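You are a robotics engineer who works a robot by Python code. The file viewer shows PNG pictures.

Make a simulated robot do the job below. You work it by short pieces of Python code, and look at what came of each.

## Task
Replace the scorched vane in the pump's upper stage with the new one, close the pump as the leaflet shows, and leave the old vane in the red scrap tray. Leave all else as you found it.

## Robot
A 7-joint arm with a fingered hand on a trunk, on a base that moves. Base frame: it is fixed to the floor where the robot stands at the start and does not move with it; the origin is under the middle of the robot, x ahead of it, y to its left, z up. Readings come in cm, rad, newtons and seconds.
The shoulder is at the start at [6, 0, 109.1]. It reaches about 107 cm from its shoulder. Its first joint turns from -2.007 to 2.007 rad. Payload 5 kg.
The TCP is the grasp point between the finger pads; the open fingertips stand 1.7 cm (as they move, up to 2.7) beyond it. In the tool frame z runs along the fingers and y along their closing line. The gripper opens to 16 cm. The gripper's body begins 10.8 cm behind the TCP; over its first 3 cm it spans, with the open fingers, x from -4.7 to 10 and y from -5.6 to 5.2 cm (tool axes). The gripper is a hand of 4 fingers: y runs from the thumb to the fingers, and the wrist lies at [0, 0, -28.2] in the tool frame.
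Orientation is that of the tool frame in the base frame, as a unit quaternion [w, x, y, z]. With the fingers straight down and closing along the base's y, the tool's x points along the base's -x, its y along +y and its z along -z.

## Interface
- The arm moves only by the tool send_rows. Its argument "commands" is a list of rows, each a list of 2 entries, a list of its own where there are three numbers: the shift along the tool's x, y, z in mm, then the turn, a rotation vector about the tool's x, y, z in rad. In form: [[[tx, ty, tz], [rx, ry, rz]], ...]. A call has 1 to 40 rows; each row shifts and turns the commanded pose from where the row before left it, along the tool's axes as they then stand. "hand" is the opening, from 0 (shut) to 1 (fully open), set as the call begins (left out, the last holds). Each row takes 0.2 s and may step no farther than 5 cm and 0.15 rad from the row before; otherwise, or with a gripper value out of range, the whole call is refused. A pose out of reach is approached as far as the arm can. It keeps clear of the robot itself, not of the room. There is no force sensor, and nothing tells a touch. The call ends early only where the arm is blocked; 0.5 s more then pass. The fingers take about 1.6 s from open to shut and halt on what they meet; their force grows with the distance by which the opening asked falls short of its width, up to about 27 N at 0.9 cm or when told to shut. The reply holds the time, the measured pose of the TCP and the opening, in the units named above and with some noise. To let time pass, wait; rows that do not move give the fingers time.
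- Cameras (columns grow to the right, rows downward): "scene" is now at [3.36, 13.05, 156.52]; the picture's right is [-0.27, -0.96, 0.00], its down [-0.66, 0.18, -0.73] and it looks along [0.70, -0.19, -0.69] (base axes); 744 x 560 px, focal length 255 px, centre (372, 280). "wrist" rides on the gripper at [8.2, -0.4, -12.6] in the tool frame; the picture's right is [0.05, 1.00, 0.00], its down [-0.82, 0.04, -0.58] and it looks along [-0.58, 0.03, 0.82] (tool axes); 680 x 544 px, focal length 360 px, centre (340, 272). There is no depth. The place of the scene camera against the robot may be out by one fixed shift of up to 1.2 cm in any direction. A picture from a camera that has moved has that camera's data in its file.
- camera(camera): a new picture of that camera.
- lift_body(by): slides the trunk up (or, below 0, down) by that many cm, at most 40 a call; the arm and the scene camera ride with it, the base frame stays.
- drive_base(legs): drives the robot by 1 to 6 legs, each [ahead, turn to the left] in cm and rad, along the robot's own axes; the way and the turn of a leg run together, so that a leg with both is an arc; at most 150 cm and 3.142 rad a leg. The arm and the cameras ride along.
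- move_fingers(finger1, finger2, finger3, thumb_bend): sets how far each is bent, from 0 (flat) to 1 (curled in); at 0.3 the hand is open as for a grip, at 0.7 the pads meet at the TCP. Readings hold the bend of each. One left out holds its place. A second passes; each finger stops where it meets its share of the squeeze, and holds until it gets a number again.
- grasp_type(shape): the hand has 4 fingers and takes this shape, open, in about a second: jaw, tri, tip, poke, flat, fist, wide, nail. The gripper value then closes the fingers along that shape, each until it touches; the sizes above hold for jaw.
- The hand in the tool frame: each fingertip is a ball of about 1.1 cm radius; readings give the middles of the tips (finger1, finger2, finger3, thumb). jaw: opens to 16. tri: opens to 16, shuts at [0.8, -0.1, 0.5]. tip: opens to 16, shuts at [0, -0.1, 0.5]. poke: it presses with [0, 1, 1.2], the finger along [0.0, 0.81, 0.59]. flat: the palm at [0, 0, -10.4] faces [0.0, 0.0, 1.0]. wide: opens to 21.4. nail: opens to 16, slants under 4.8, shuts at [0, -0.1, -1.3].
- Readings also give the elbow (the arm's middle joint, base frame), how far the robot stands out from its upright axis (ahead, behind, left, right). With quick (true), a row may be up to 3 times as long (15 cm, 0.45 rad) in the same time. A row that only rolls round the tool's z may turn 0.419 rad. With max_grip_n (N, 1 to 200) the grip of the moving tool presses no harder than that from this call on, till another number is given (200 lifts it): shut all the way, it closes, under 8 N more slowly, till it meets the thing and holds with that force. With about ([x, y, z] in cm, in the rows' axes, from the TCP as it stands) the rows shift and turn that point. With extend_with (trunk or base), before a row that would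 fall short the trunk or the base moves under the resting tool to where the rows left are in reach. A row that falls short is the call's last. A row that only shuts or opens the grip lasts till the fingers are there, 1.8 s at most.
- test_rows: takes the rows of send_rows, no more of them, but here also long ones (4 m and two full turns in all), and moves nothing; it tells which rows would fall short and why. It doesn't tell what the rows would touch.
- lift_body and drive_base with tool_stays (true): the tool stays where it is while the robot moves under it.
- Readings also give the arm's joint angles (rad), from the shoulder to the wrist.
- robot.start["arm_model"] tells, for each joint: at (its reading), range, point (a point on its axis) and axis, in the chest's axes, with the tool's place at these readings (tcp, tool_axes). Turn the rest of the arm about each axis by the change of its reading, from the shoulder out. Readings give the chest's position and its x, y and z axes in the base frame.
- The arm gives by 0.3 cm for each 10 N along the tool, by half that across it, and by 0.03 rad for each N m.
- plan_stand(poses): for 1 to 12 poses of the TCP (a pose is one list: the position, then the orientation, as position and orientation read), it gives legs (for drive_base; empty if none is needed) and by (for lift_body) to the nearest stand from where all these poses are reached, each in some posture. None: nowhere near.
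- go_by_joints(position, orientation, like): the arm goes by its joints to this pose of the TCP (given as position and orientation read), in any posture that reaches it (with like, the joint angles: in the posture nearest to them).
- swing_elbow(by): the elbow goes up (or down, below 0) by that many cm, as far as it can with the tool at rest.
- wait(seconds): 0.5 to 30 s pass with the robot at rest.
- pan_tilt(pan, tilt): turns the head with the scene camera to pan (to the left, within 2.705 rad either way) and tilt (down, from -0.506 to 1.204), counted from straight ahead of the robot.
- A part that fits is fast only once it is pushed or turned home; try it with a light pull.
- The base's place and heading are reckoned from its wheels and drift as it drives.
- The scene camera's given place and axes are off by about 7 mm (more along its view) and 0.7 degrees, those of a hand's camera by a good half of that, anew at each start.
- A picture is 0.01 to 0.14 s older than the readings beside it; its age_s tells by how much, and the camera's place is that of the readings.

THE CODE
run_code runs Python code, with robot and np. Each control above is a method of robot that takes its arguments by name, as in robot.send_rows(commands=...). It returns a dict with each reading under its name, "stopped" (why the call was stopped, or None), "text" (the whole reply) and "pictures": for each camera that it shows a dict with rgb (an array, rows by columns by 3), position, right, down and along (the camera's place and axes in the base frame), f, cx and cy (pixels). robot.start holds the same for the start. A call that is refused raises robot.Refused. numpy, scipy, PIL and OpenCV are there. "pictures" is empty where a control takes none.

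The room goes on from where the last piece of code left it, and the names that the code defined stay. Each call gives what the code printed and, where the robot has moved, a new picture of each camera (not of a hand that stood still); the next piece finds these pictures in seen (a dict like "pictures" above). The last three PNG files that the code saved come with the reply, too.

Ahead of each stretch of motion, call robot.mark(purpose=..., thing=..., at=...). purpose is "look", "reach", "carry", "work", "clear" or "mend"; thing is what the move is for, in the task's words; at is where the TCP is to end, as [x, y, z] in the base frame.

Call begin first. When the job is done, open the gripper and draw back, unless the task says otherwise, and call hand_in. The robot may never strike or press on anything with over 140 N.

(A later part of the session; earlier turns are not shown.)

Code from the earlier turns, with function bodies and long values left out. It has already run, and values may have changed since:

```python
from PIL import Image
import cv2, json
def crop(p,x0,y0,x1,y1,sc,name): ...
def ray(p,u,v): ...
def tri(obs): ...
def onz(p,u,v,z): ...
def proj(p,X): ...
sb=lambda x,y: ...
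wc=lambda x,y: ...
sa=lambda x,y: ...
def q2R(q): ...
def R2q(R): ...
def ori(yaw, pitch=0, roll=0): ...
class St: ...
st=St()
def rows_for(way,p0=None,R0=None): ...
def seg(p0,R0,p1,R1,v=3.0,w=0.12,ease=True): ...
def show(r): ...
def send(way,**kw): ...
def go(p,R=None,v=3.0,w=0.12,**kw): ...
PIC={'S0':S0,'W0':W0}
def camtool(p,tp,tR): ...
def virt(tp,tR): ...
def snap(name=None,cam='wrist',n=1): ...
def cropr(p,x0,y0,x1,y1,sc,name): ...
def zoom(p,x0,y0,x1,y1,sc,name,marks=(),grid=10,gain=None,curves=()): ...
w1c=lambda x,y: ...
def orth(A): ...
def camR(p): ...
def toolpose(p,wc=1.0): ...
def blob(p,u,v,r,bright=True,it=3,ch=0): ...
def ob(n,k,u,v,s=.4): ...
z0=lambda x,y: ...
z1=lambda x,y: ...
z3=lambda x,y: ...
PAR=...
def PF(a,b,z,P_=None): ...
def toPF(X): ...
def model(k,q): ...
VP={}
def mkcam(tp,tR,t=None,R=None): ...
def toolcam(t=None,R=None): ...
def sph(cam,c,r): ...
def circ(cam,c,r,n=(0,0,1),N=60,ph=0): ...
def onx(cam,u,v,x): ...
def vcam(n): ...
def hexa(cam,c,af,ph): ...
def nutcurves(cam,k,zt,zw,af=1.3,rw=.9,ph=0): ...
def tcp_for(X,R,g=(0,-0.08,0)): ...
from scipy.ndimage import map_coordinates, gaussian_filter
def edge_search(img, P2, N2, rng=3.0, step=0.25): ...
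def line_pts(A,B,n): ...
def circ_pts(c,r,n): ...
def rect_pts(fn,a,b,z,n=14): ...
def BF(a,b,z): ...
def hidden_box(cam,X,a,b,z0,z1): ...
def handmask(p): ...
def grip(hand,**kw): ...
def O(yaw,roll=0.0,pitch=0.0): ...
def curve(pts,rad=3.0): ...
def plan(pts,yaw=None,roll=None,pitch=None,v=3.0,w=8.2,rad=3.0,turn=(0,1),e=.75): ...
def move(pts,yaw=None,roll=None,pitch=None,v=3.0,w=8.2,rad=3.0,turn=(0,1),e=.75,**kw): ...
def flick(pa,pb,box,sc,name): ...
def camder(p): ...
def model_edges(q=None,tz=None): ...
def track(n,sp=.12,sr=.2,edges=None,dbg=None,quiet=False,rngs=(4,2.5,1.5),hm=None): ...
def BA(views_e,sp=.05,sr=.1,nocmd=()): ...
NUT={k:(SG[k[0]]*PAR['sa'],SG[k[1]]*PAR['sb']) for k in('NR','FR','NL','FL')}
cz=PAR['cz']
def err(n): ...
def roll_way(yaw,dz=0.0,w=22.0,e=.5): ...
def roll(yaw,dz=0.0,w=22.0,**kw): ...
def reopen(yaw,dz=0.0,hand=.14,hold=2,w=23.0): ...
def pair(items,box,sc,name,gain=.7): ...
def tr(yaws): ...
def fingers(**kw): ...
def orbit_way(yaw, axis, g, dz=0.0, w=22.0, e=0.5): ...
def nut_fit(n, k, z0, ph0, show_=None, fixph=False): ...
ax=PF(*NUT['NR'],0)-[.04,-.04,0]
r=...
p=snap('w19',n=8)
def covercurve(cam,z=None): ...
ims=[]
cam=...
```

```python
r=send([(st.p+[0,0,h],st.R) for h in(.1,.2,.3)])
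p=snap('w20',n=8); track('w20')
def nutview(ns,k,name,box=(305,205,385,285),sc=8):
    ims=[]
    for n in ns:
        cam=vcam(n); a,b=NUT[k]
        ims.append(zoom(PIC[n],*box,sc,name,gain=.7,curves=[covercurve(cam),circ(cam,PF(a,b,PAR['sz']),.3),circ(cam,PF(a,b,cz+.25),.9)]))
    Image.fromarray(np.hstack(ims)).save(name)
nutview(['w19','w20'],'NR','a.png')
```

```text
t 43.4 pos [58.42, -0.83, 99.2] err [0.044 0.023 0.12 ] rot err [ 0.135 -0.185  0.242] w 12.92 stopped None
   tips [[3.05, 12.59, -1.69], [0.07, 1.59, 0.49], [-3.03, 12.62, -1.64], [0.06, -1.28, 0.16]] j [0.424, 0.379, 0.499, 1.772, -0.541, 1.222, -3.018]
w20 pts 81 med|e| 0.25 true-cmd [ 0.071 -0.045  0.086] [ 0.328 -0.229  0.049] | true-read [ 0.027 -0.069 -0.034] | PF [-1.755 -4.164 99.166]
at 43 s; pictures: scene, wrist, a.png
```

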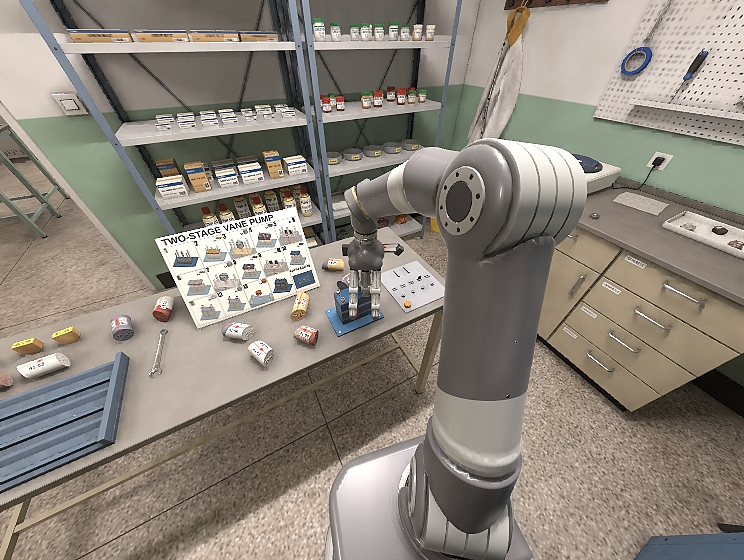

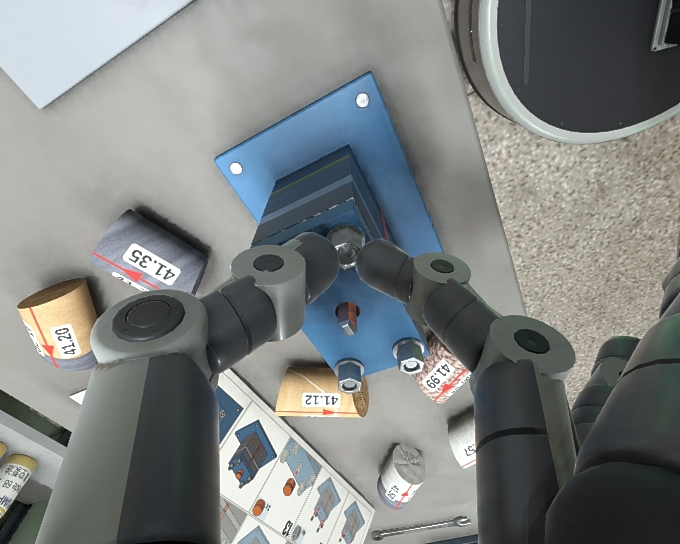

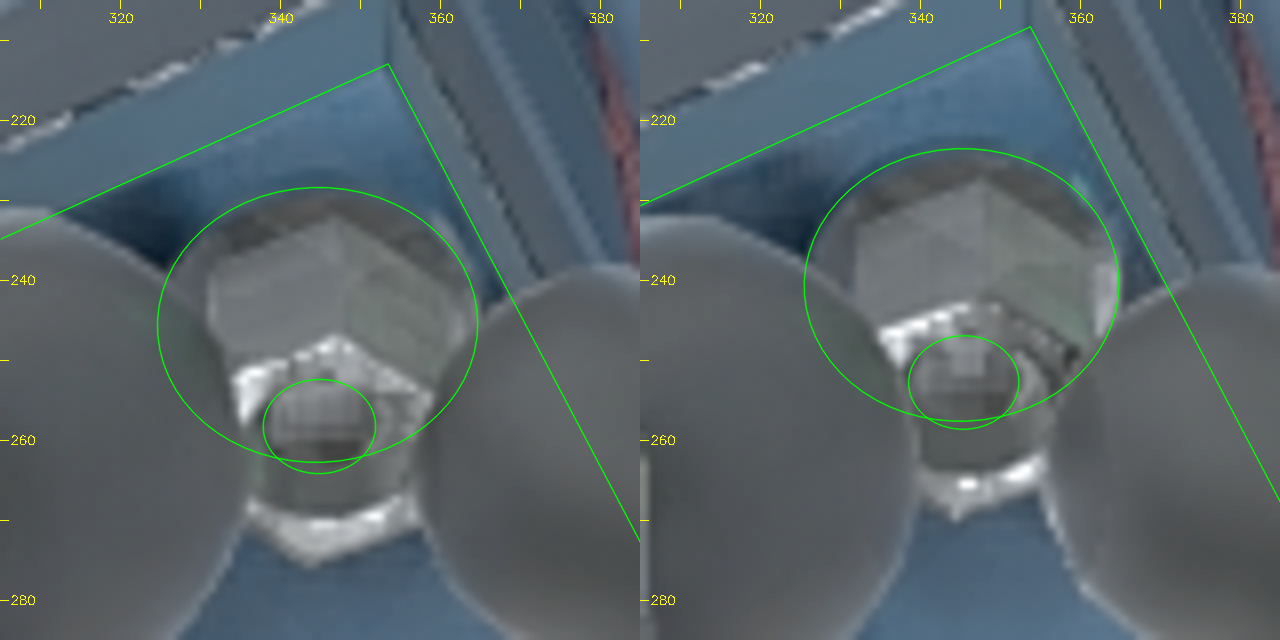

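```python
def back(k,yaw,ztcp,zhi,hand=.14,w=23.0,off=None):
    # open, rise, roll back and come down around the nut again
    ax=PF(*NUT[k],0)-(np.array([.06,-.04,0]) if off is None else off)
    way=[(st.p+[0,0,.05],st.R),(st.p+[0,0,.25],st.R)]
    W=roll_way(yaw,0,w); n=len(W); z0=st.p[2]+.25
    for i,(p_,R_) in enumerate(W):
        z=z0+(zhi-z0)*min(1,(i+1)/2)
        if i>=n-2: z=zhi+(ztcp-zhi)*((i-n+3)/4.)**1.3
        s=min(1,(i+1)/4); xy=st.p[:2]*(1-s)+ax[:2]*s
        way.append((np.r_[xy,z],R_))
    way+=[(np.r_[ax[:2],zhi+(ztcp-zhi)*.75],W[-1][1]),(np.r_[ax[:2],ztcp],W[-1][1])]
    r=send(way,hand=hand); st.yaw=yaw; return r
def nut_in_tool(n,k,z):
    tp,tR=VP[n]; return tR.inv().apply(PF(*NUT[k],z)-tp)
r=back('NR',-360,98.68,100.2)
p=snap('w21',n=8); track('w21'); nut_fit('w21','NR',cz+1.55,0,'a.png'); print(nut_in_tool('w21','NR',cz+1.2))
```

```text
Traceback (most recent call last):
  File "code33", line 16, in <module>
    r=back('NR',-360,98.68,100.2)
  File "code33", line 13, in back
    r=send(way,hand=hand); st.yaw=yaw; return r
  File "code4", line 31, in send
    r=robot.send_rows(commands=rows_for(way),**kw)
Refused: row 3 steps farther than a row can; nothing moved
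at 43 s; pictures: scene, wrist
```

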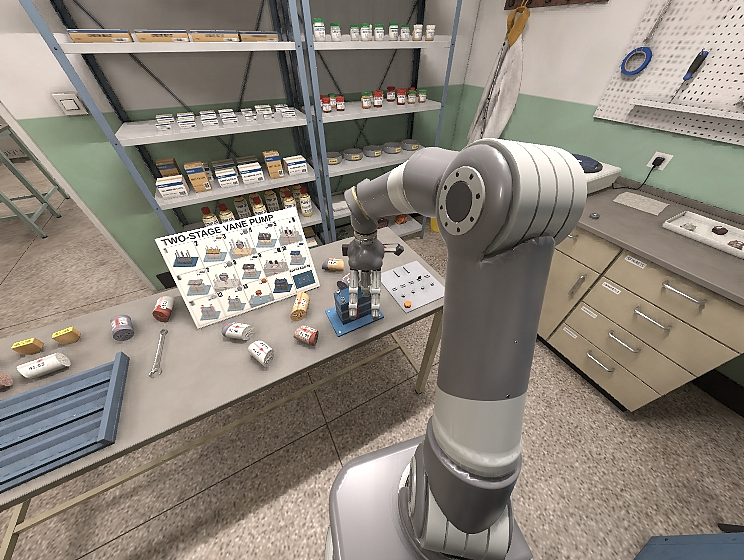

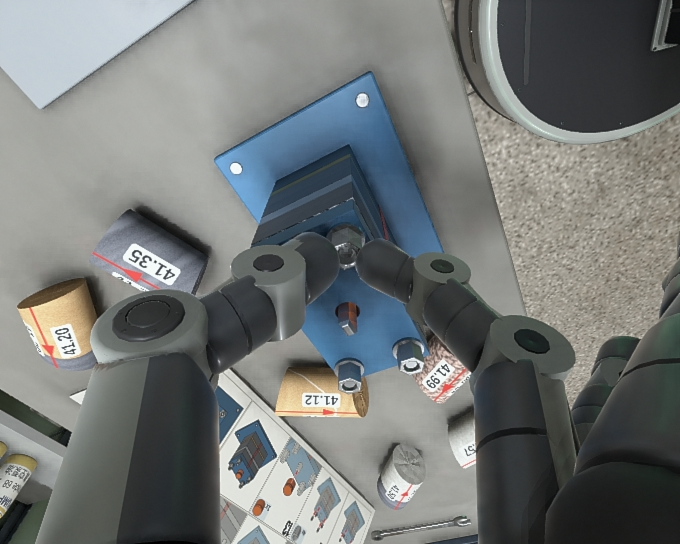

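```python
def back(k,yaw,ztcp,zhi,hand=.14,w=23.0,off=None):
    # open, rise, roll back and come down around the nut again
    ax=PF(*NUT[k],0)-(np.array([.06,-.04,0]) if off is None else off); sg=np.sign(yaw-st.yaw); y0=st.yaw; z0=st.p[2]
    way=[]
    for f,dy in((.03,0),(.15,0),(.45,2),(.8,8),(1,16)):
        way.append((np.r_[st.p[:2]+(ax[:2]-st.p[:2])*f,z0+(zhi-z0)*f],O(y0+sg*dy)))
    ya,yb=y0+sg*16,yaw-sg*15; n=int(np.ceil(abs(yb-ya)/w))
    way+=[(np.r_[ax[:2],zhi],O(ya+(yb-ya)*(i+1)/n)) for i in range(n)]
    for f,dy in((.15,7),(.45,2),(.8,0),(1,0)):
        way.append((np.r_[ax[:2],zhi+(ztcp-zhi)*f],O(yaw-sg*dy)))
    r=send(way,hand=hand); st.yaw=yaw; return r
def nut_in_tool(n,k,z):
    tp,tR=VP[n]; return tR.inv().apply(PF(*NUT[k],z)-tp)
r=back('NR',-360,98.68,100.2)
p=snap('w21',n=8); track('w21'); nut_fit('w21','NR',cz+1.55,0,'a.png'); print(nut_in_tool('w21','NR',cz+1.2))
```

```text
t 49.8 pos [58.16, -0.77, 98.77] err [-0.082  0.046  0.09 ] rot err [-0.228 -0.024  0.189] w 2.29 stopped None
   tips [[2.99, 12.52, -1.53], [0.01, 2.05, 0.58], [-2.95, 12.49, -1.38], [0.02, -2.44, 0.34]] j [-0.946, 1.201, -1.702, 1.782, 0.536, 1.969, 2.983]
w21 pts 103 med|e| 0.26 true-cmd [ 0.054 -0.048  0.049] [-0.084 -0.269  0.158] | true-read [ 0.136 -0.094 -0.041] | PF [-1.895 -4.099 98.729]
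w21 NR nut top above seat 0.055 angle -4 score 6.4
[-0.006  0.008  0.521]
at 50 s; pictures: scene, wrist, a.png
```

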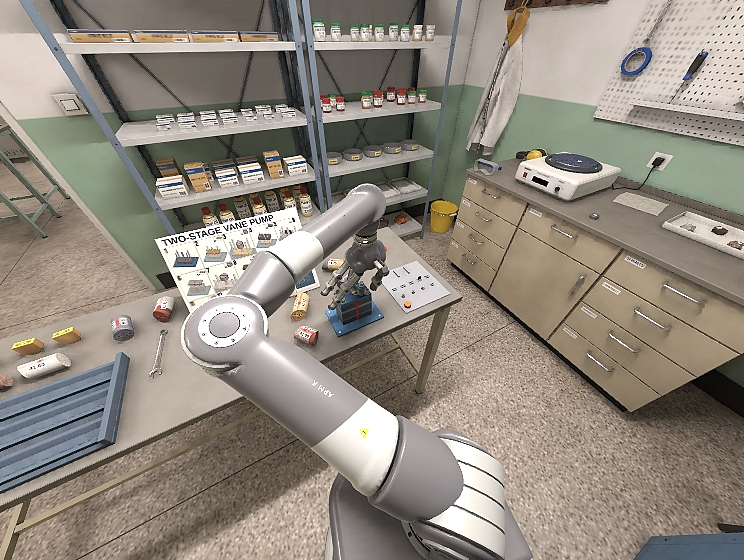

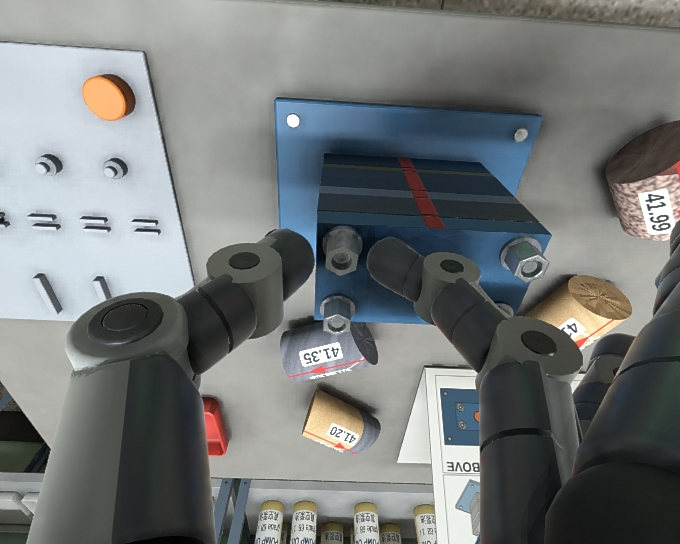

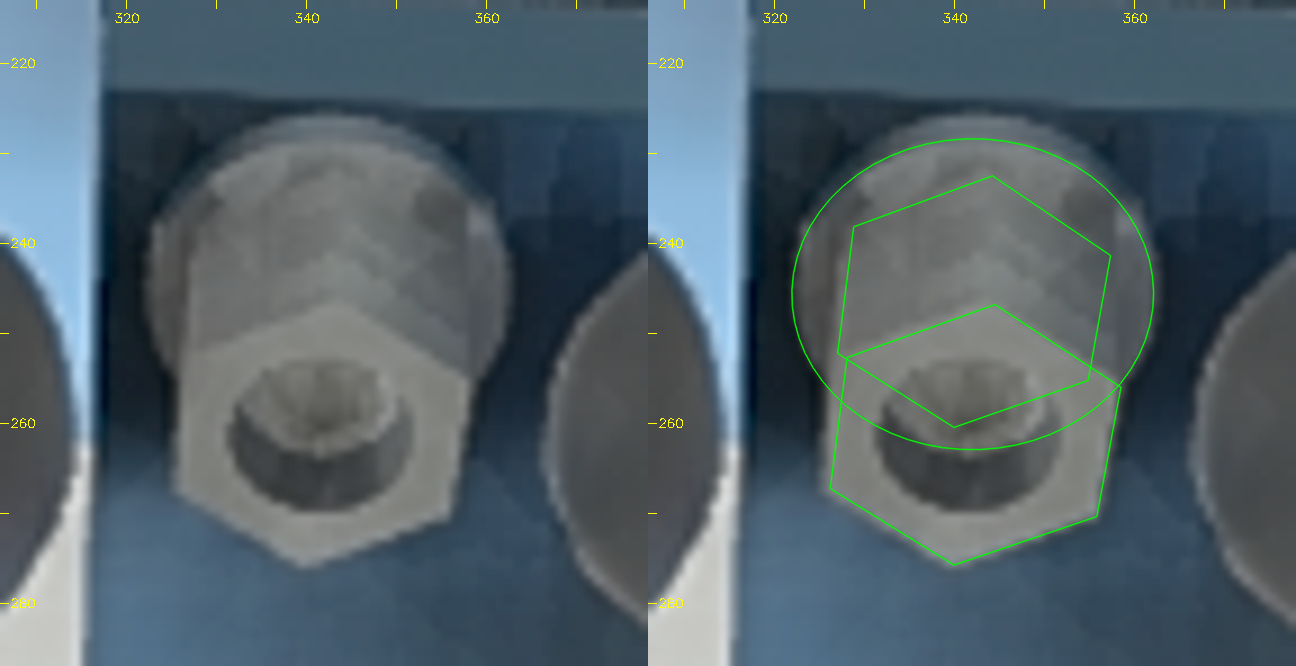

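```python
r=fingers(finger1=0.0,finger3=0.0,finger2=.8,thumb_bend=.8)
p=snap('w22',n=8); track('w22')
def stroke(yaw,dz,w=20.0,slow=0,**kw):
    y0=st.yaw; sg=np.sign(yaw-y0); ys=[]; y=y0
    while abs(yaw-y)>1e-6:
        d=min(w,6+.6*abs(y-y0),5+.55*abs(yaw-y),abs(yaw-y))
        if abs(y-y0)<slow: d=min(d,9)
        y+=sg*d; ys.append(y)
    way=[(st.p+[0,0,dz*(y-y0)/(yaw-y0)],O(y)) for y in ys]
    r=send(way,**kw); st.yaw=yaw; return r
r=stroke(0,.13,slow=60)
p=snap('w23',n=8); track('w23'); nut_fit('w23','NR',cz+1.65,0)
nutview(['w22','w23'],'NR','a.png')
```

```text
fingers t 50.7 w 13.05 bend [0.0, 0.68, 0.0, 0.67] tips [[2.98, 12.61, -1.69], [0.01, 1.66, 0.52], [-2.98, 12.64, -1.58], [-0.01, -1.57, 0.11]]
w22 pts 99 med|e| 0.26 true-cmd [ 0.07  -0.192 -0.048] [-0.082 -0.264  0.113] | true-read [ 0.033 -0.059  0.032] | PF [-1.909 -4.243 98.632]
t 55.7 pos [58.32, -1.16, 98.85] err [ 0.078 -0.344  0.04 ] rot err [-0.114 -0.012  0.189] w 12.89 stopped None
   tips [[2.98, 12.61, -1.69], [0.01, 1.66, 0.52], [-2.98, 12.64, -1.58], [-0.03, -1.31, -0.05]] j [-0.271, 0.36, -0.353, 1.778, -0.192, 1.21, -2.25]
w23 pts 98 med|e| 0.28 true-cmd [ 0.04  -0.292  0.048] [ 0.103 -0.232  0.041] | true-read [-0.038  0.051  0.008] | PF [-1.96  -4.335 98.858]
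w23 NR nut top above seat 0.185 angle -8 score 4.8
at 56 s; pictures: scene, wrist, a.png
```

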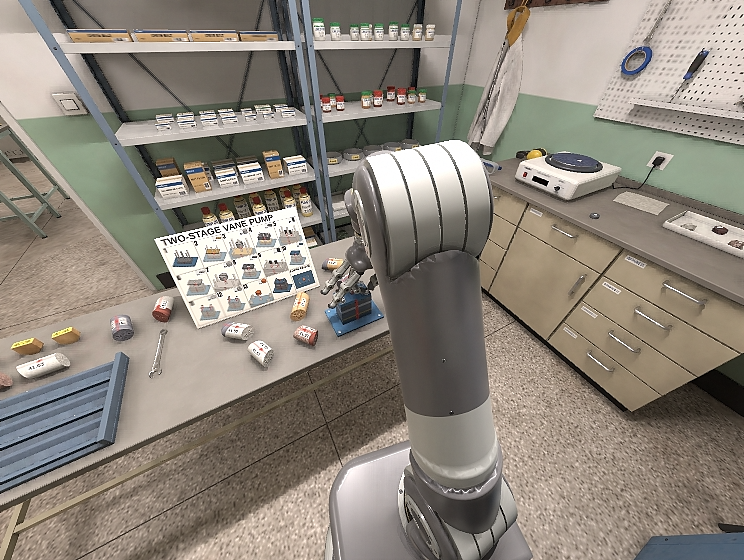

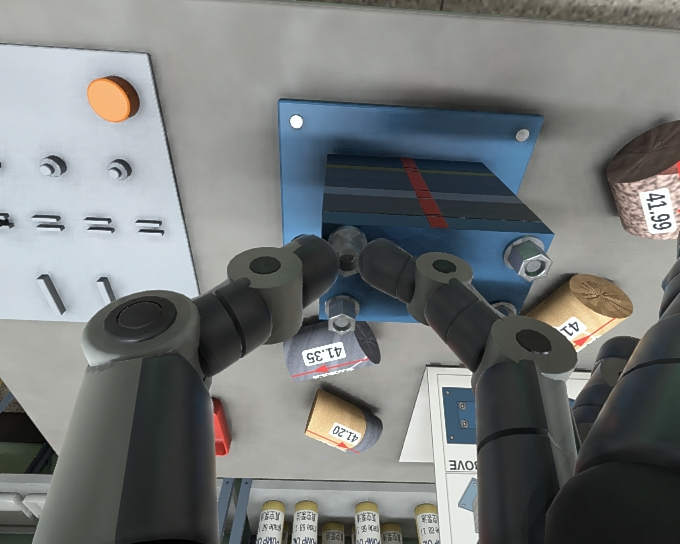

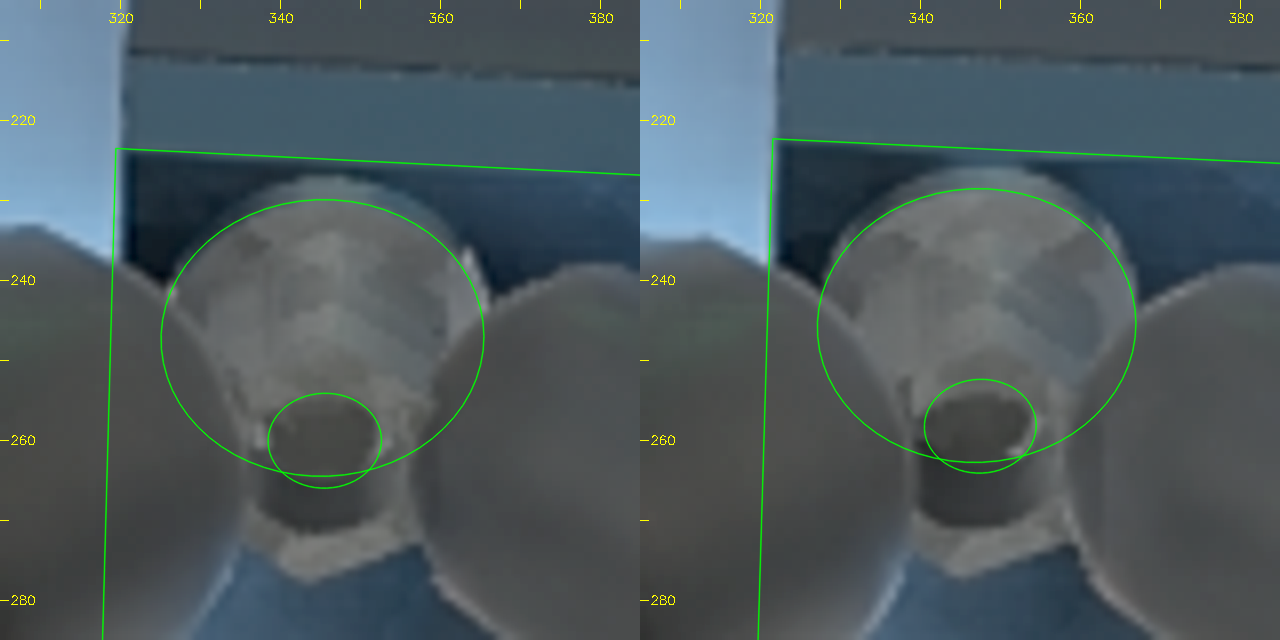

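```python
r=send([(st.p+[0,0,h],st.R) for h in(.12,.25)])
p=snap('w24',n=8); track('w24'); nut_fit('w24','NR',cz+1.8,0)
nutview(['w23','w24'],'NR','a.png')
```

```text
t 56.5 pos [58.18, -0.9, 99.31] err [-0.062 -0.084  0.25 ] rot err [-0.102 -0.126  0.075] w 12.27 stopped None
   tips [[2.98, 12.61, -1.69], [-0.02, 1.35, 0.34], [-2.98, 12.64, -1.58], [0.01, -0.77, -0.24]] j [-0.274, 0.354, -0.353, 1.773, -0.199, 1.218, -2.248]
w24 pts 97 med|e| 0.28 true-cmd [ 0.034 -0.093  0.265] [ 0.116 -0.332  0.074] | true-read [ 0.096 -0.01   0.015] | PF [-1.924 -4.139 99.325]
w24 NR nut top above seat 0.620 angle 20 score 7.3
at 56 s; pictures: scene, wrist, a.png
```

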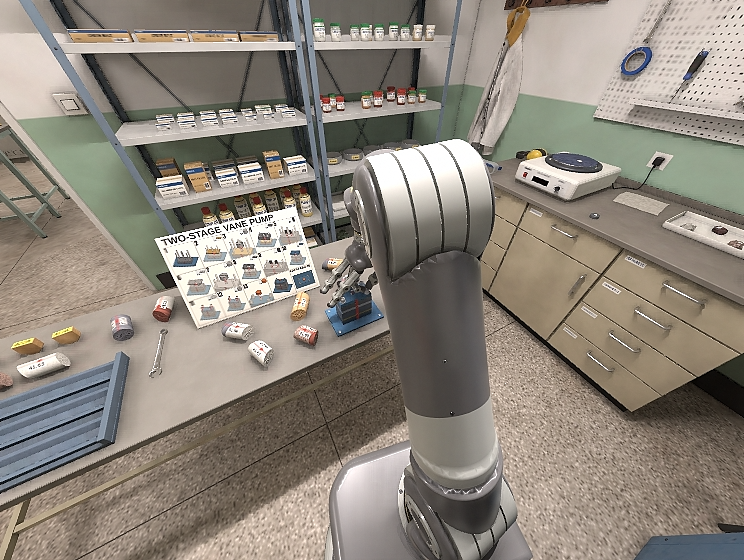

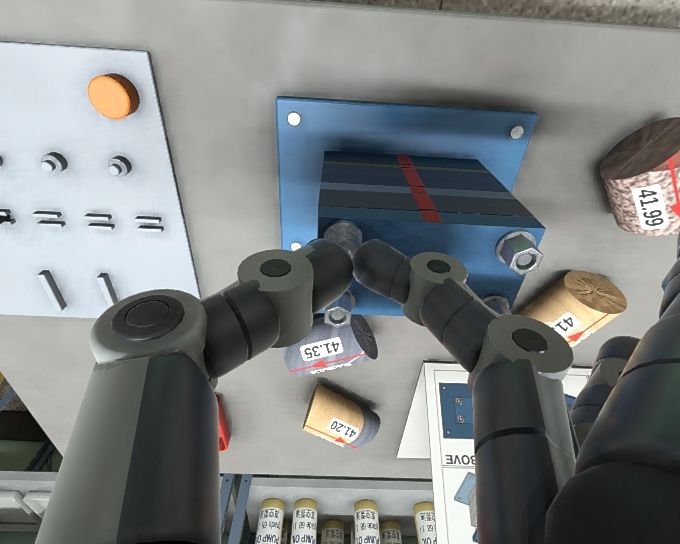

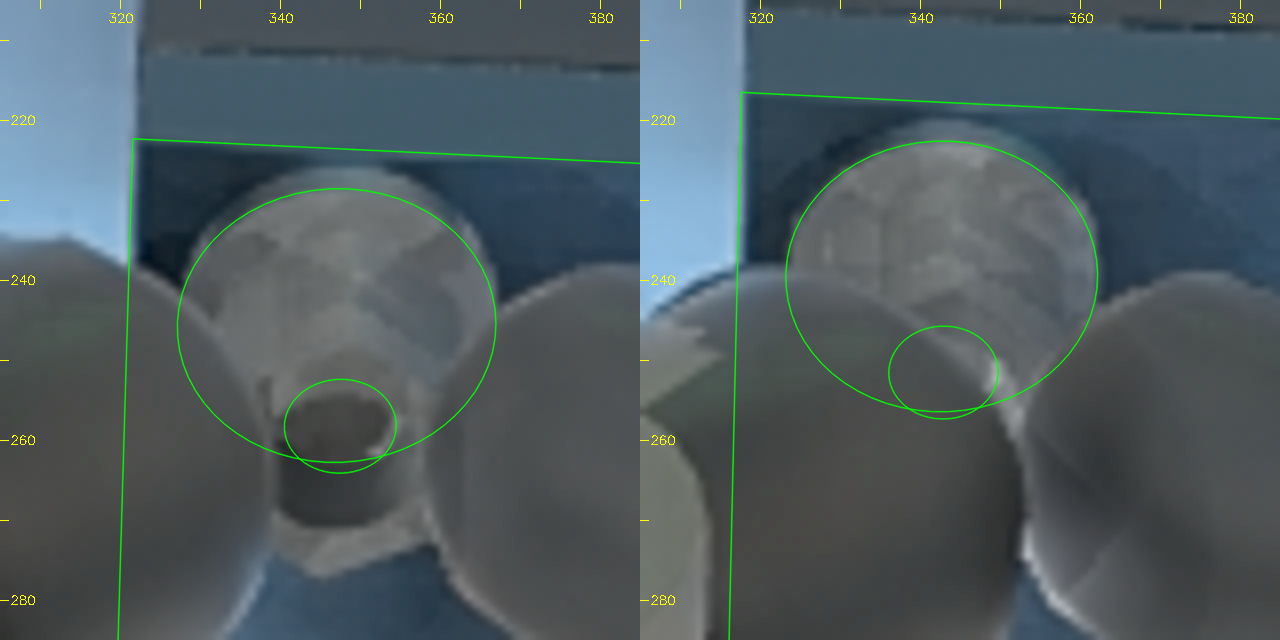

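```python
robot.mark(purpose='work',thing='nut',at=PF(*NUT['NR'],98.65).tolist())
r=back('NR',-300,98.6,100.2)
p=snap('w25',n=8); track('w25'); nut_fit('w25','NR',cz+1.7,0,'a.png'); print(nut_in_tool('w25','NR',cz+1.2))
r=grip(.04,max_grip_n=11); print(r['bend'])
p=snap('w26',n=8); track('w26')
nutview(['w25','w26'],'NR','b.png')
```

```text
t 61.1 pos [58.3, -0.82, 98.62] err [ 0.058 -0.004  0.02 ] rot err [-0.16   0.025 -0.078] w 2.2 stopped None
   tips [[3.06, 12.51, -1.45], [0.03, 2.11, 0.56], [-2.95, 12.52, -1.48], [-0.04, -2.41, 0.36]] j [-0.956, 0.983, -1.532, 1.782, 0.475, 1.709, 2.164]
w25 pts 88 med|e| 0.27 true-cmd [-0.015 -0.101  0.084] [ 0.179 -0.047 -0.064] | true-read [-0.072 -0.098  0.064] | PF [-1.973 -4.136 98.684]
w25 NR nut top above seat 0.190 angle 0 score 9.0
[-0.08  -0.052  0.475]
t 62.6 pos [58.26, -0.91, 98.62] err [ 0.018 -0.094  0.02 ] rot err [-0.067  0.093 -0.078] w 0.86 stopped None
   tips [[3.01, 11.34, -0.59], [0.05, 1.08, 0.51], [-3.02, 11.31, -0.53], [-0.06, -1.46, 0.42]] j [-0.955, 0.983, -1.531, 1.782, 0.475, 1.709, 2.162]
[0.11, 0.7, 0.11, 0.68]
w26 pts 78 med|e| 0.26 true-cmd [-0.036 -0.109 -0.   ] [ 0.182  0.05  -0.02 ] | true-read [-0.054 -0.016 -0.02 ] | PF [-1.996 -4.139 98.6  ]
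at 63 s; pictures: scene, wrist, a.png, b.png
```

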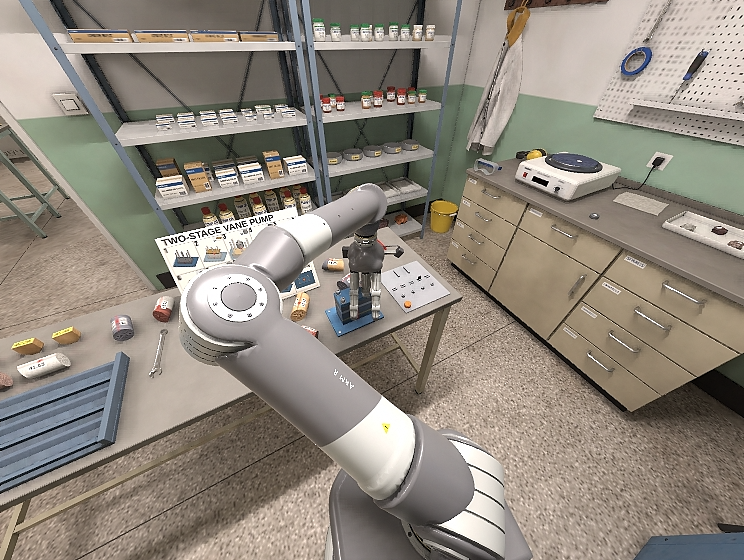

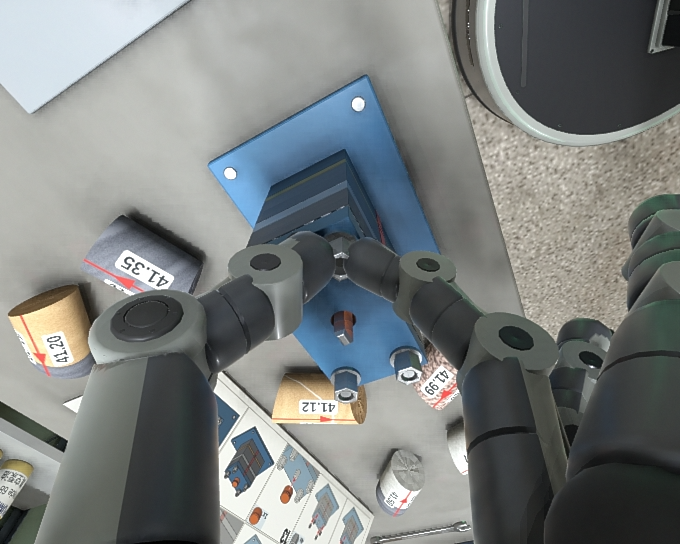

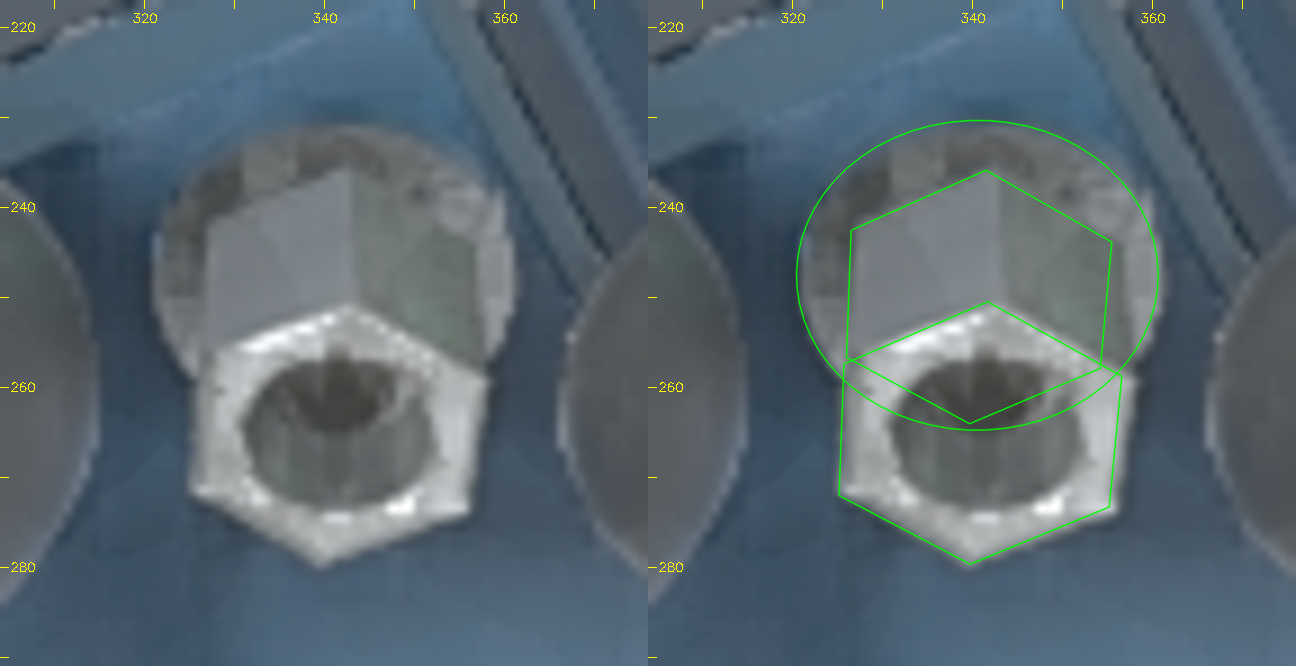

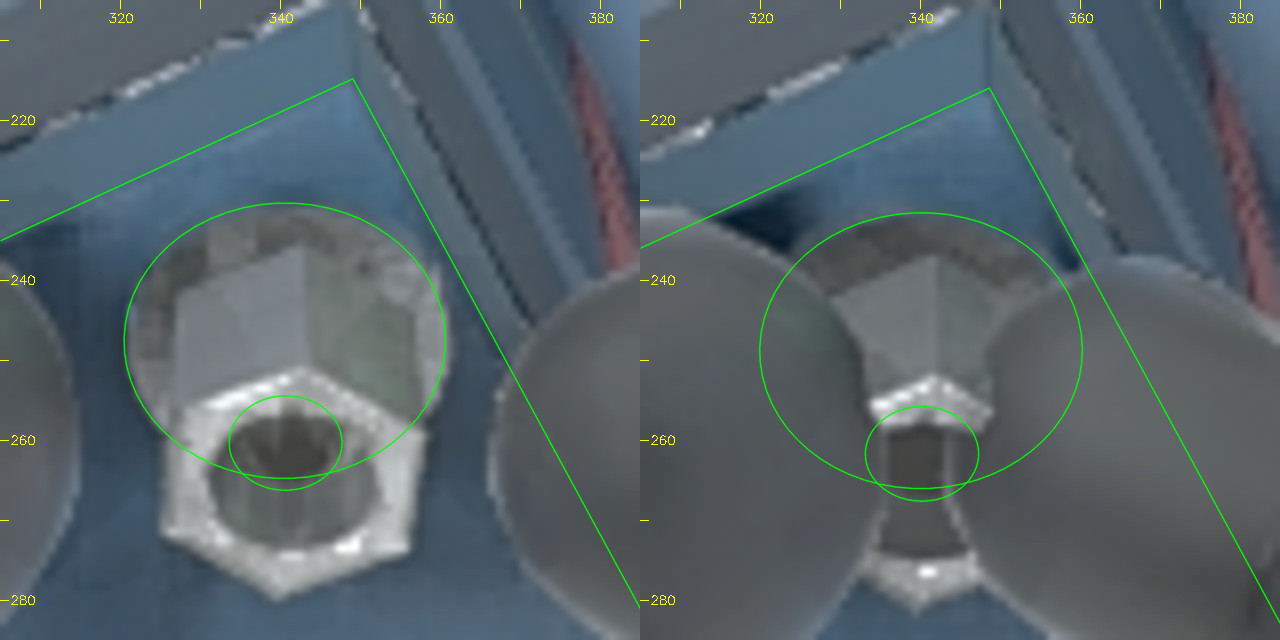

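```python
r=fingers(finger1=0.0,finger3=0.0)
r=stroke(0,.2,slow=50)
p=snap('w27',n=8); track('w27'); nut_fit('w27','NR',cz+1.8,0)
r=send([(st.p+[0,0,h],st.R) for h in(.12,.25)])
p=snap('w28',n=8); track('w28'); nut_fit('w28','NR',cz+1.9,0)
nutview(['w27','w28'],'NR','a.png')
```

```text
fingers t 63.6 w 12.63 bend [0.04, 0.7, 0.04, 0.68] tips [[2.97, 12.21, -1.3], [0.05, 1.08, 0.51], [-3.02, 12.13, -1.19], [-0.06, -1.46, 0.42]]
t 67.9 pos [58.26, -0.81, 98.71] err [ 0.018  0.006 -0.09 ] rot err [-0.102 -0.126 -0.051] w 13.01 stopped None
   tips [[2.98, 12.58, -1.71], [0.05, 1.08, 0.51], [-3.05, 12.66, -1.66], [-0.06, -1.46, 0.42]] j [-0.237, 0.354, -0.305, 1.782, -0.209, 1.201, -2.224]
w27 pts 96 med|e| 0.22 true-cmd [-0.012 -0.003 -0.025] [ 0.055 -0.293 -0.123] | true-read [-0.03  -0.01   0.065] | PF [-1.95  -4.041 98.775]
w27 NR nut top above seat 0.290 angle -6 score 4.2
t 68.8 pos [58.28, -0.72, 99.0] err [ 0.038  0.096 -0.05 ] rot err [-0.114 -0.012 -0.051] w 13.01 stopped None
   tips [[2.98, 12.58, -1.71], [0.05, 1.08, 0.51], [-3.05, 12.66, -1.66], [-0.06, -1.46, 0.42]] j [-0.237, 0.351, -0.305, 1.78, -0.213, 1.206, -2.222]
w28 pts 96 med|e| 0.25 true-cmd [-0.019 -0.006 -0.091] [ 0.024 -0.345 -0.206] | true-read [-0.057 -0.103 -0.041] | PF [-1.958 -4.042 98.959]
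w28 NR nut top above seat 0.240 angle 0 score 4.4
at 69 s; pictures: scene, wrist, a.png
```

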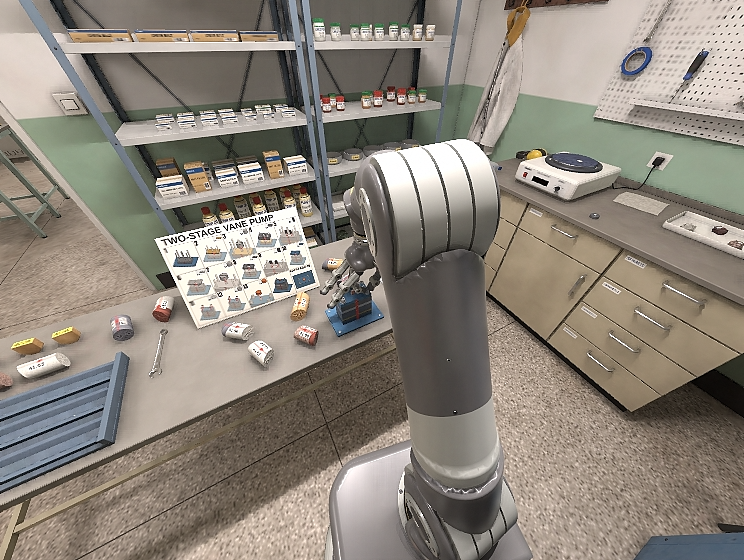

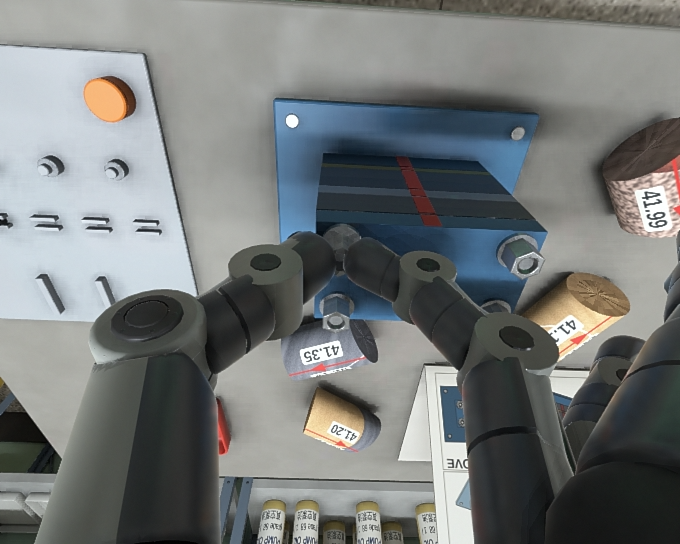

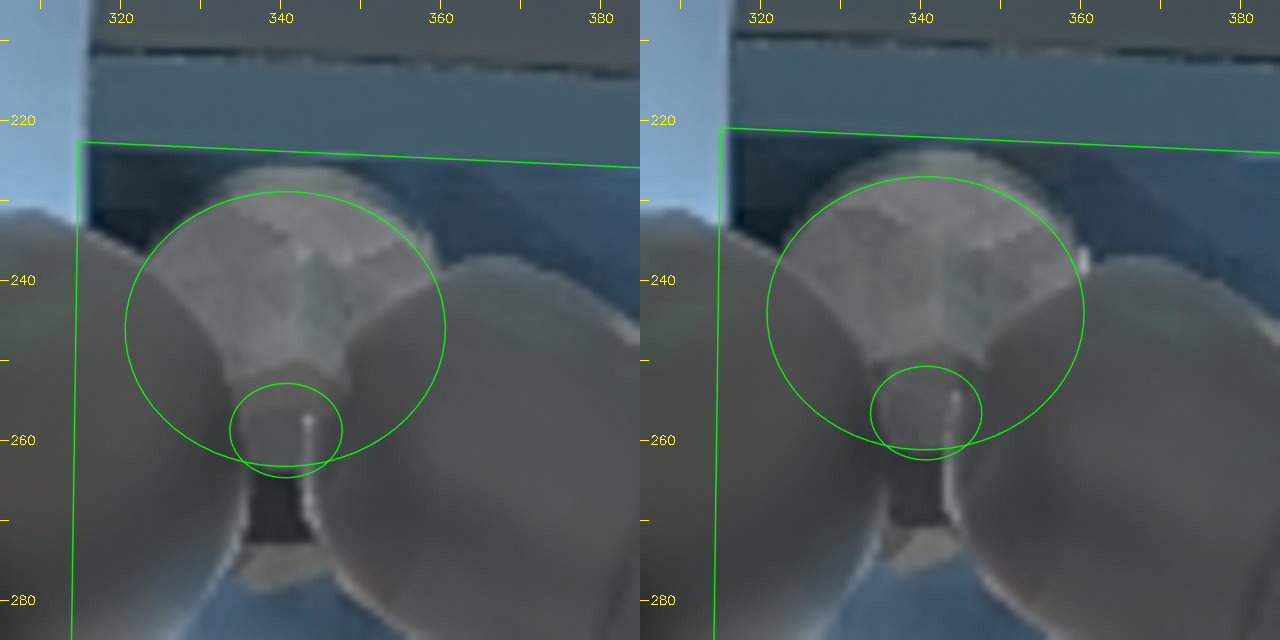

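```python
cnt=[28]
def pic(n=6,**kw):
    cnt[0]+=1; nm='w%d'%cnt[0]; snap(nm,n=n); track(nm,**kw); return nm
def nut_slip(na,nb):
    # how far the nut's image moved between two pictures of the same grip (px, + = up in the hand)
    out=[]
    for n in(na,nb):
        g=cv2.cvtColor(PIC[n]['rgb'],cv2.COLOR_RGB2GRAY).astype(float); out.append(g)
    return out
def cycle(k,y0,y1,z,dz,zhi=None,zest=None,force=11):
    back(k,y0,z,zhi or 100.2); a=pic(); h=nut_fit(a,k,zest or z,0); print('   nut in tool',nut_in_tool(a,k,z-.5))
    grip(0,max_grip_n=force); fingers(finger1=0.0,finger3=0.0); b=pic(quiet=True)
    stroke(y1,dz); c=pic()
    nutview([a,b,c],k,'a.png',box=(312,215,372,290),sc=8)
    return a,b,c
cycle('NR',-240,60,98.62,.33,zest=98.8)
```

```text
t 73.7 pos [58.31, -0.77, 98.64] err [0.068 0.046 0.02 ] rot err [ 0.058 -0.151  0.104] w 2.39 stopped None
   tips [[3.06, 12.45, -1.49], [0.01, 2.14, 0.56], [-3.0, 12.46, -1.57], [0.03, -2.4, 0.47]] j [-0.883, 0.686, -1.243, 1.784, 0.295, 1.421, 1.429]
w29 pts 89 med|e| 0.22 true-cmd [ 0.084 -0.106  0.074] [ 0.409 -0.052  0.061] | true-read [ 0.016 -0.152  0.054] | PF [-1.878 -4.161 98.694]
w29 NR nut top above seat 0.297 angle -4 score 6.9
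   nut in tool [-0.062 -0.023  0.574]
t 75.0 pos [58.29, -0.8, 98.66] err [0.048 0.016 0.04 ] rot err [0.    0.    0.104] w 0.48 stopped None
   tips [[3.0, 12.42, -1.41], [-0.02, 1.27, 0.56], [-3.0, 12.37, -1.49], [0.04, -1.48, 0.41]] j [-0.883, 0.684, -1.243, 1.784, 0.293, 1.419, 1.429]
fingers t 76.3 w 12.97 bend [0.0, 0.7, 0.0, 0.69] tips [[3.01, 12.69, -1.68], [-0.05, 1.14, 0.67], [-3.03, 12.5, -1.55], [0.0, -1.27, 0.28]]
t 80.9 pos [58.29, -0.78, 98.87] err [ 0.048  0.036 -0.08 ] rot err [ 0.185  0.135 -0.078] w 13.0 stopped None
   tips [[3.01, 12.69, -1.68], [-0.05, 1.14, 0.67], [-3.01, 12.68, -1.72], [0.03, -1.37, 0.41]] j [0.428, 0.379, 0.504, 1.78, -0.543, 1.218, -3.011]
w31 pts 78 med|e| 0.27 true-cmd [-0.045 -0.096 -0.132] [ 0.348 -0.148 -0.093] | true-read [-0.093 -0.132 -0.052] | PF [-2.002 -4.125 98.818]
at 81 s; pictures: scene, wrist, a.png
```

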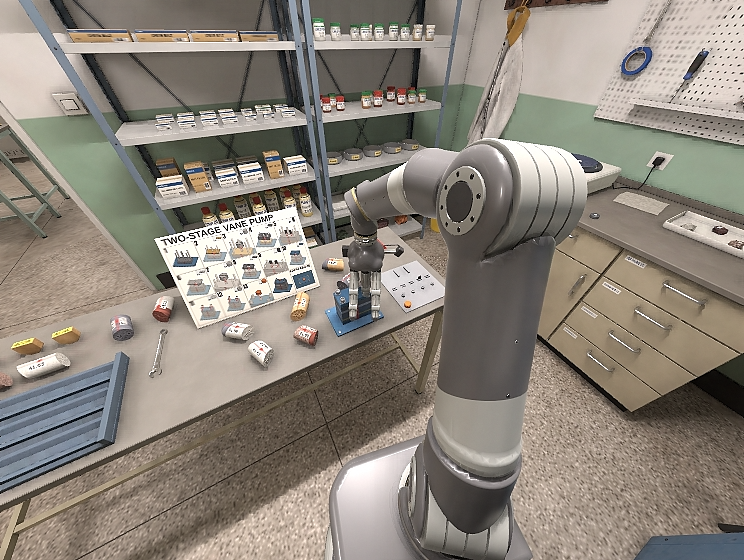

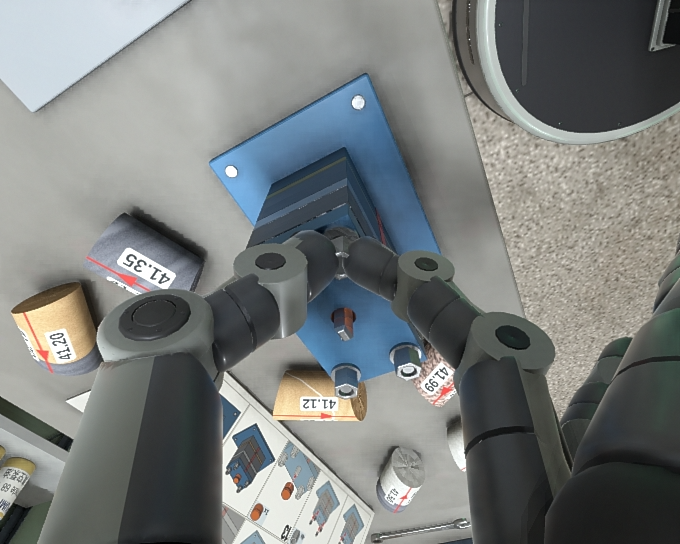

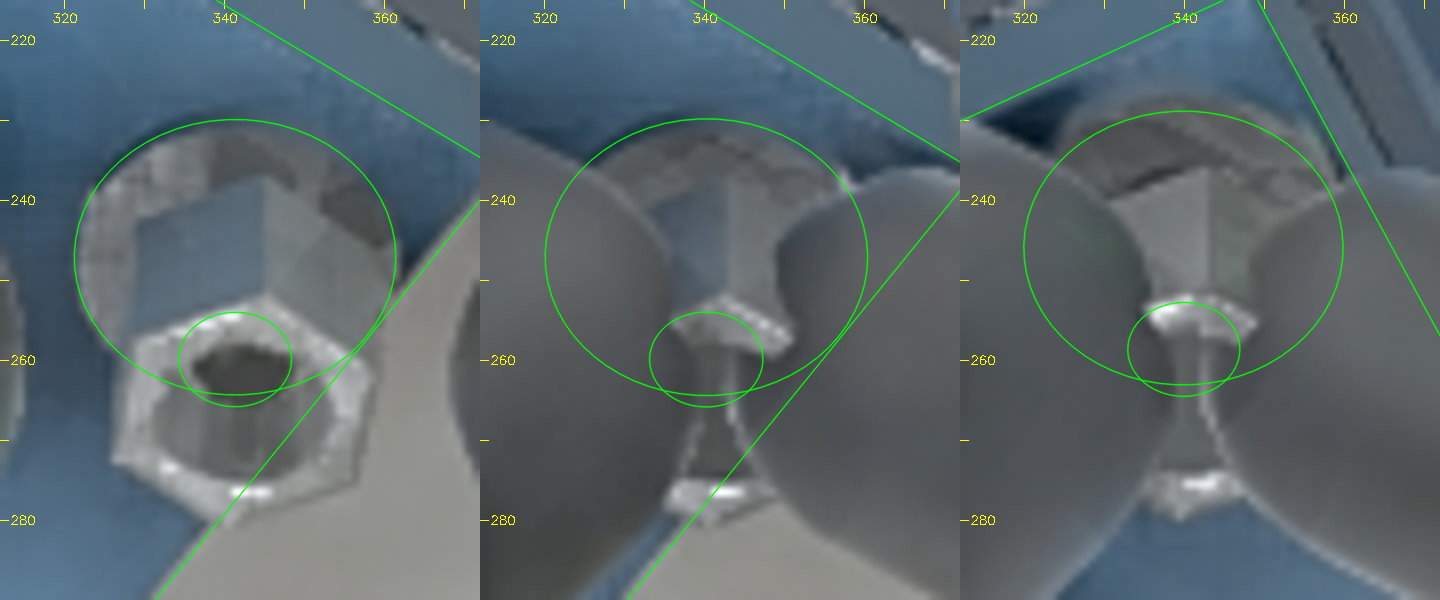

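```python
cycle('NR',-240,60,98.68,.33,zest=98.85,force=6)
```

```text
t 86.3 pos [58.34, -0.8, 98.69] err [0.098 0.016 0.01 ] rot err [ 0.     0.    -0.105] w 2.21 stopped None
   tips [[2.95, 12.48, -1.49], [0.02, 2.14, 0.63], [-3.01, 12.51, -1.5], [0.01, -2.38, 0.4]] j [-0.276, 0.361, -0.354, 1.78, -0.187, 1.204, 1.944]
w32 pts 91 med|e| 0.22 true-cmd [ 0.071 -0.146  0.033] [ 0.378 -0.022 -0.096] | true-read [-0.027 -0.162  0.023] | PF [-1.899 -4.198 98.713]
w32 NR nut top above seat 0.347 angle -4 score 5.5
   nut in tool [-0.084 -0.06   0.534]
t 87.6 pos [58.29, -0.8, 98.73] err [0.048 0.016 0.05 ] rot err [ 0.     0.    -0.001] w 0.21 stopped None
   tips [[2.95, 12.47, -1.37], [0.01, 1.22, 0.75], [-2.94, 12.42, -1.41], [0.03, -1.42, 0.31]] j [-0.276, 0.361, -0.354, 1.78, -0.188, 1.204, 1.944]
fingers t 88.9 w 12.21 bend [0.05, 0.69, 0.02, 0.7] tips [[2.92, 12.0, -0.93], [0.01, 1.22, 0.75], [-3.04, 12.32, -1.34], [-0.02, -1.27, 0.32]]
t 93.1 pos [58.29, -0.86, 98.97] err [ 0.048 -0.044 -0.04 ] rot err [-0.093 -0.067  0.495] w 12.91 stopped None
   tips [[3.06, 12.71, -1.68], [0.01, 1.22, 0.75], [-3.04, 12.32, -1.34], [-0.02, -1.27, 0.32]] j [0.468, 0.386, 0.555, 1.78, -0.571, 1.222, -2.998]
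w34 pts 79 med|e| 0.28 true-cmd [-0.031 -0.145 -0.063] [ 0.238 -0.443  0.379] | true-read [-0.079 -0.102 -0.023] | PF [-1.999 -4.176 98.947]
at 93 s; pictures: scene, wrist, a.png
```

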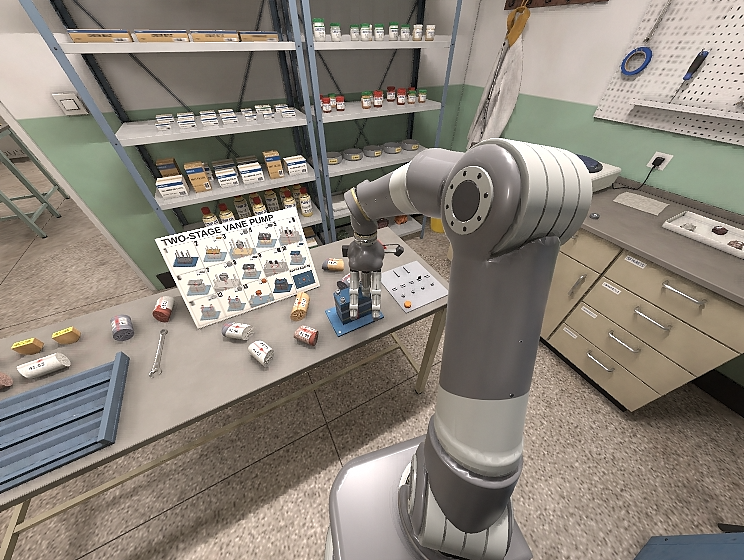

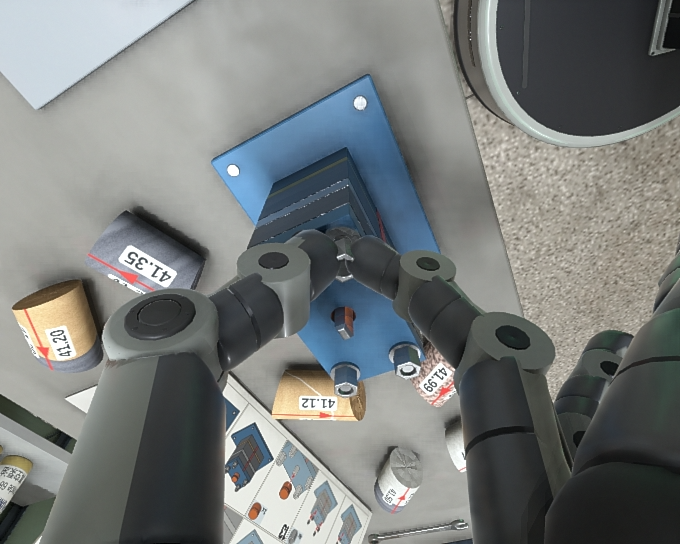

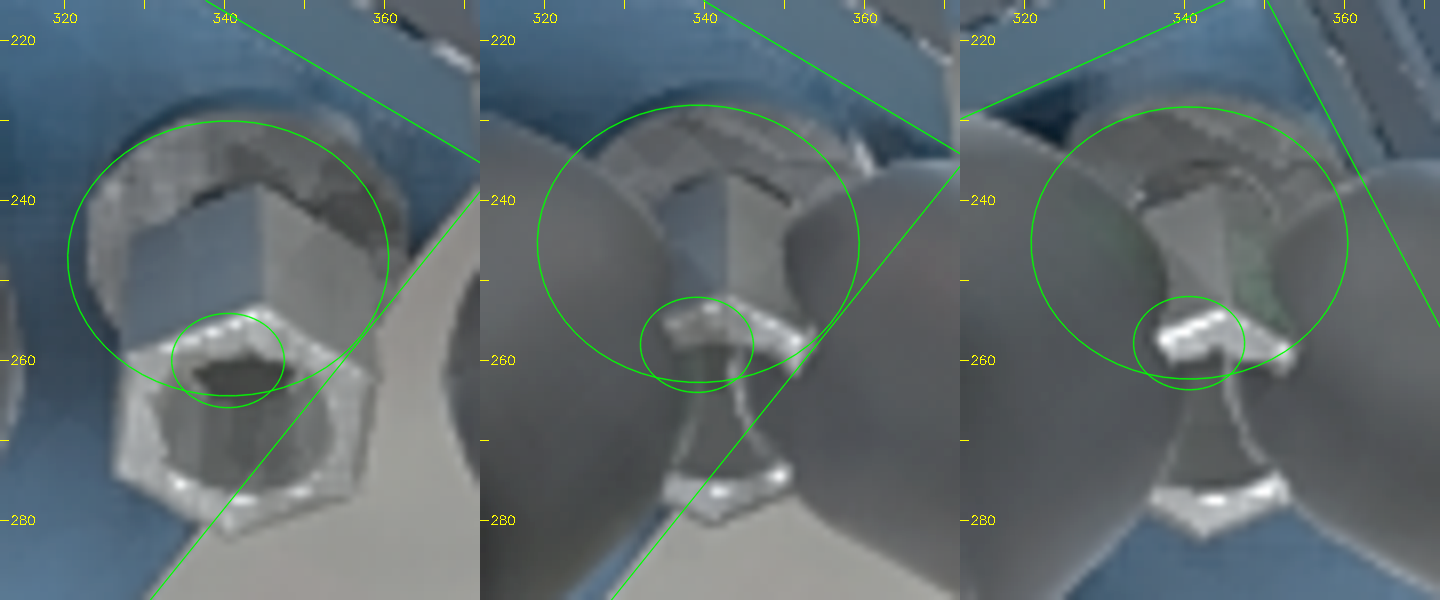

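```python
robot.mark(purpose='carry',thing='nut',at=PF(-1,-19.4,89).tolist())
r=send([(st.p+[0,0,h],st.R) for h in(.15,.35,.6,.9,1.25)])
a=pic(8)
nutview(['w34',a],'NR','a.png',box=(300,200,385,295),sc=8)
```

```text
t 94.3 pos [58.4, -0.8, 100.29] err [0.158 0.016 0.03 ] rot err [-0.118 -0.227 -0.078] w 12.91 stopped None
   tips [[3.06, 12.71, -1.68], [0.01, 1.22, 0.75], [-3.04, 12.32, -1.34], [-0.02, -1.27, 0.32]] j [0.469, 0.37, 0.557, 1.763, -0.571, 1.255, -3.012]
w35 pts 81 med|e| 0.23 true-cmd [ 0.002 -0.15   0.016] [ 0.325 -0.538 -0.024] | true-read [-0.155 -0.166 -0.014] | PF [ -1.967  -4.187 100.276]
at 94 s; pictures: scene, wrist, a.png
```

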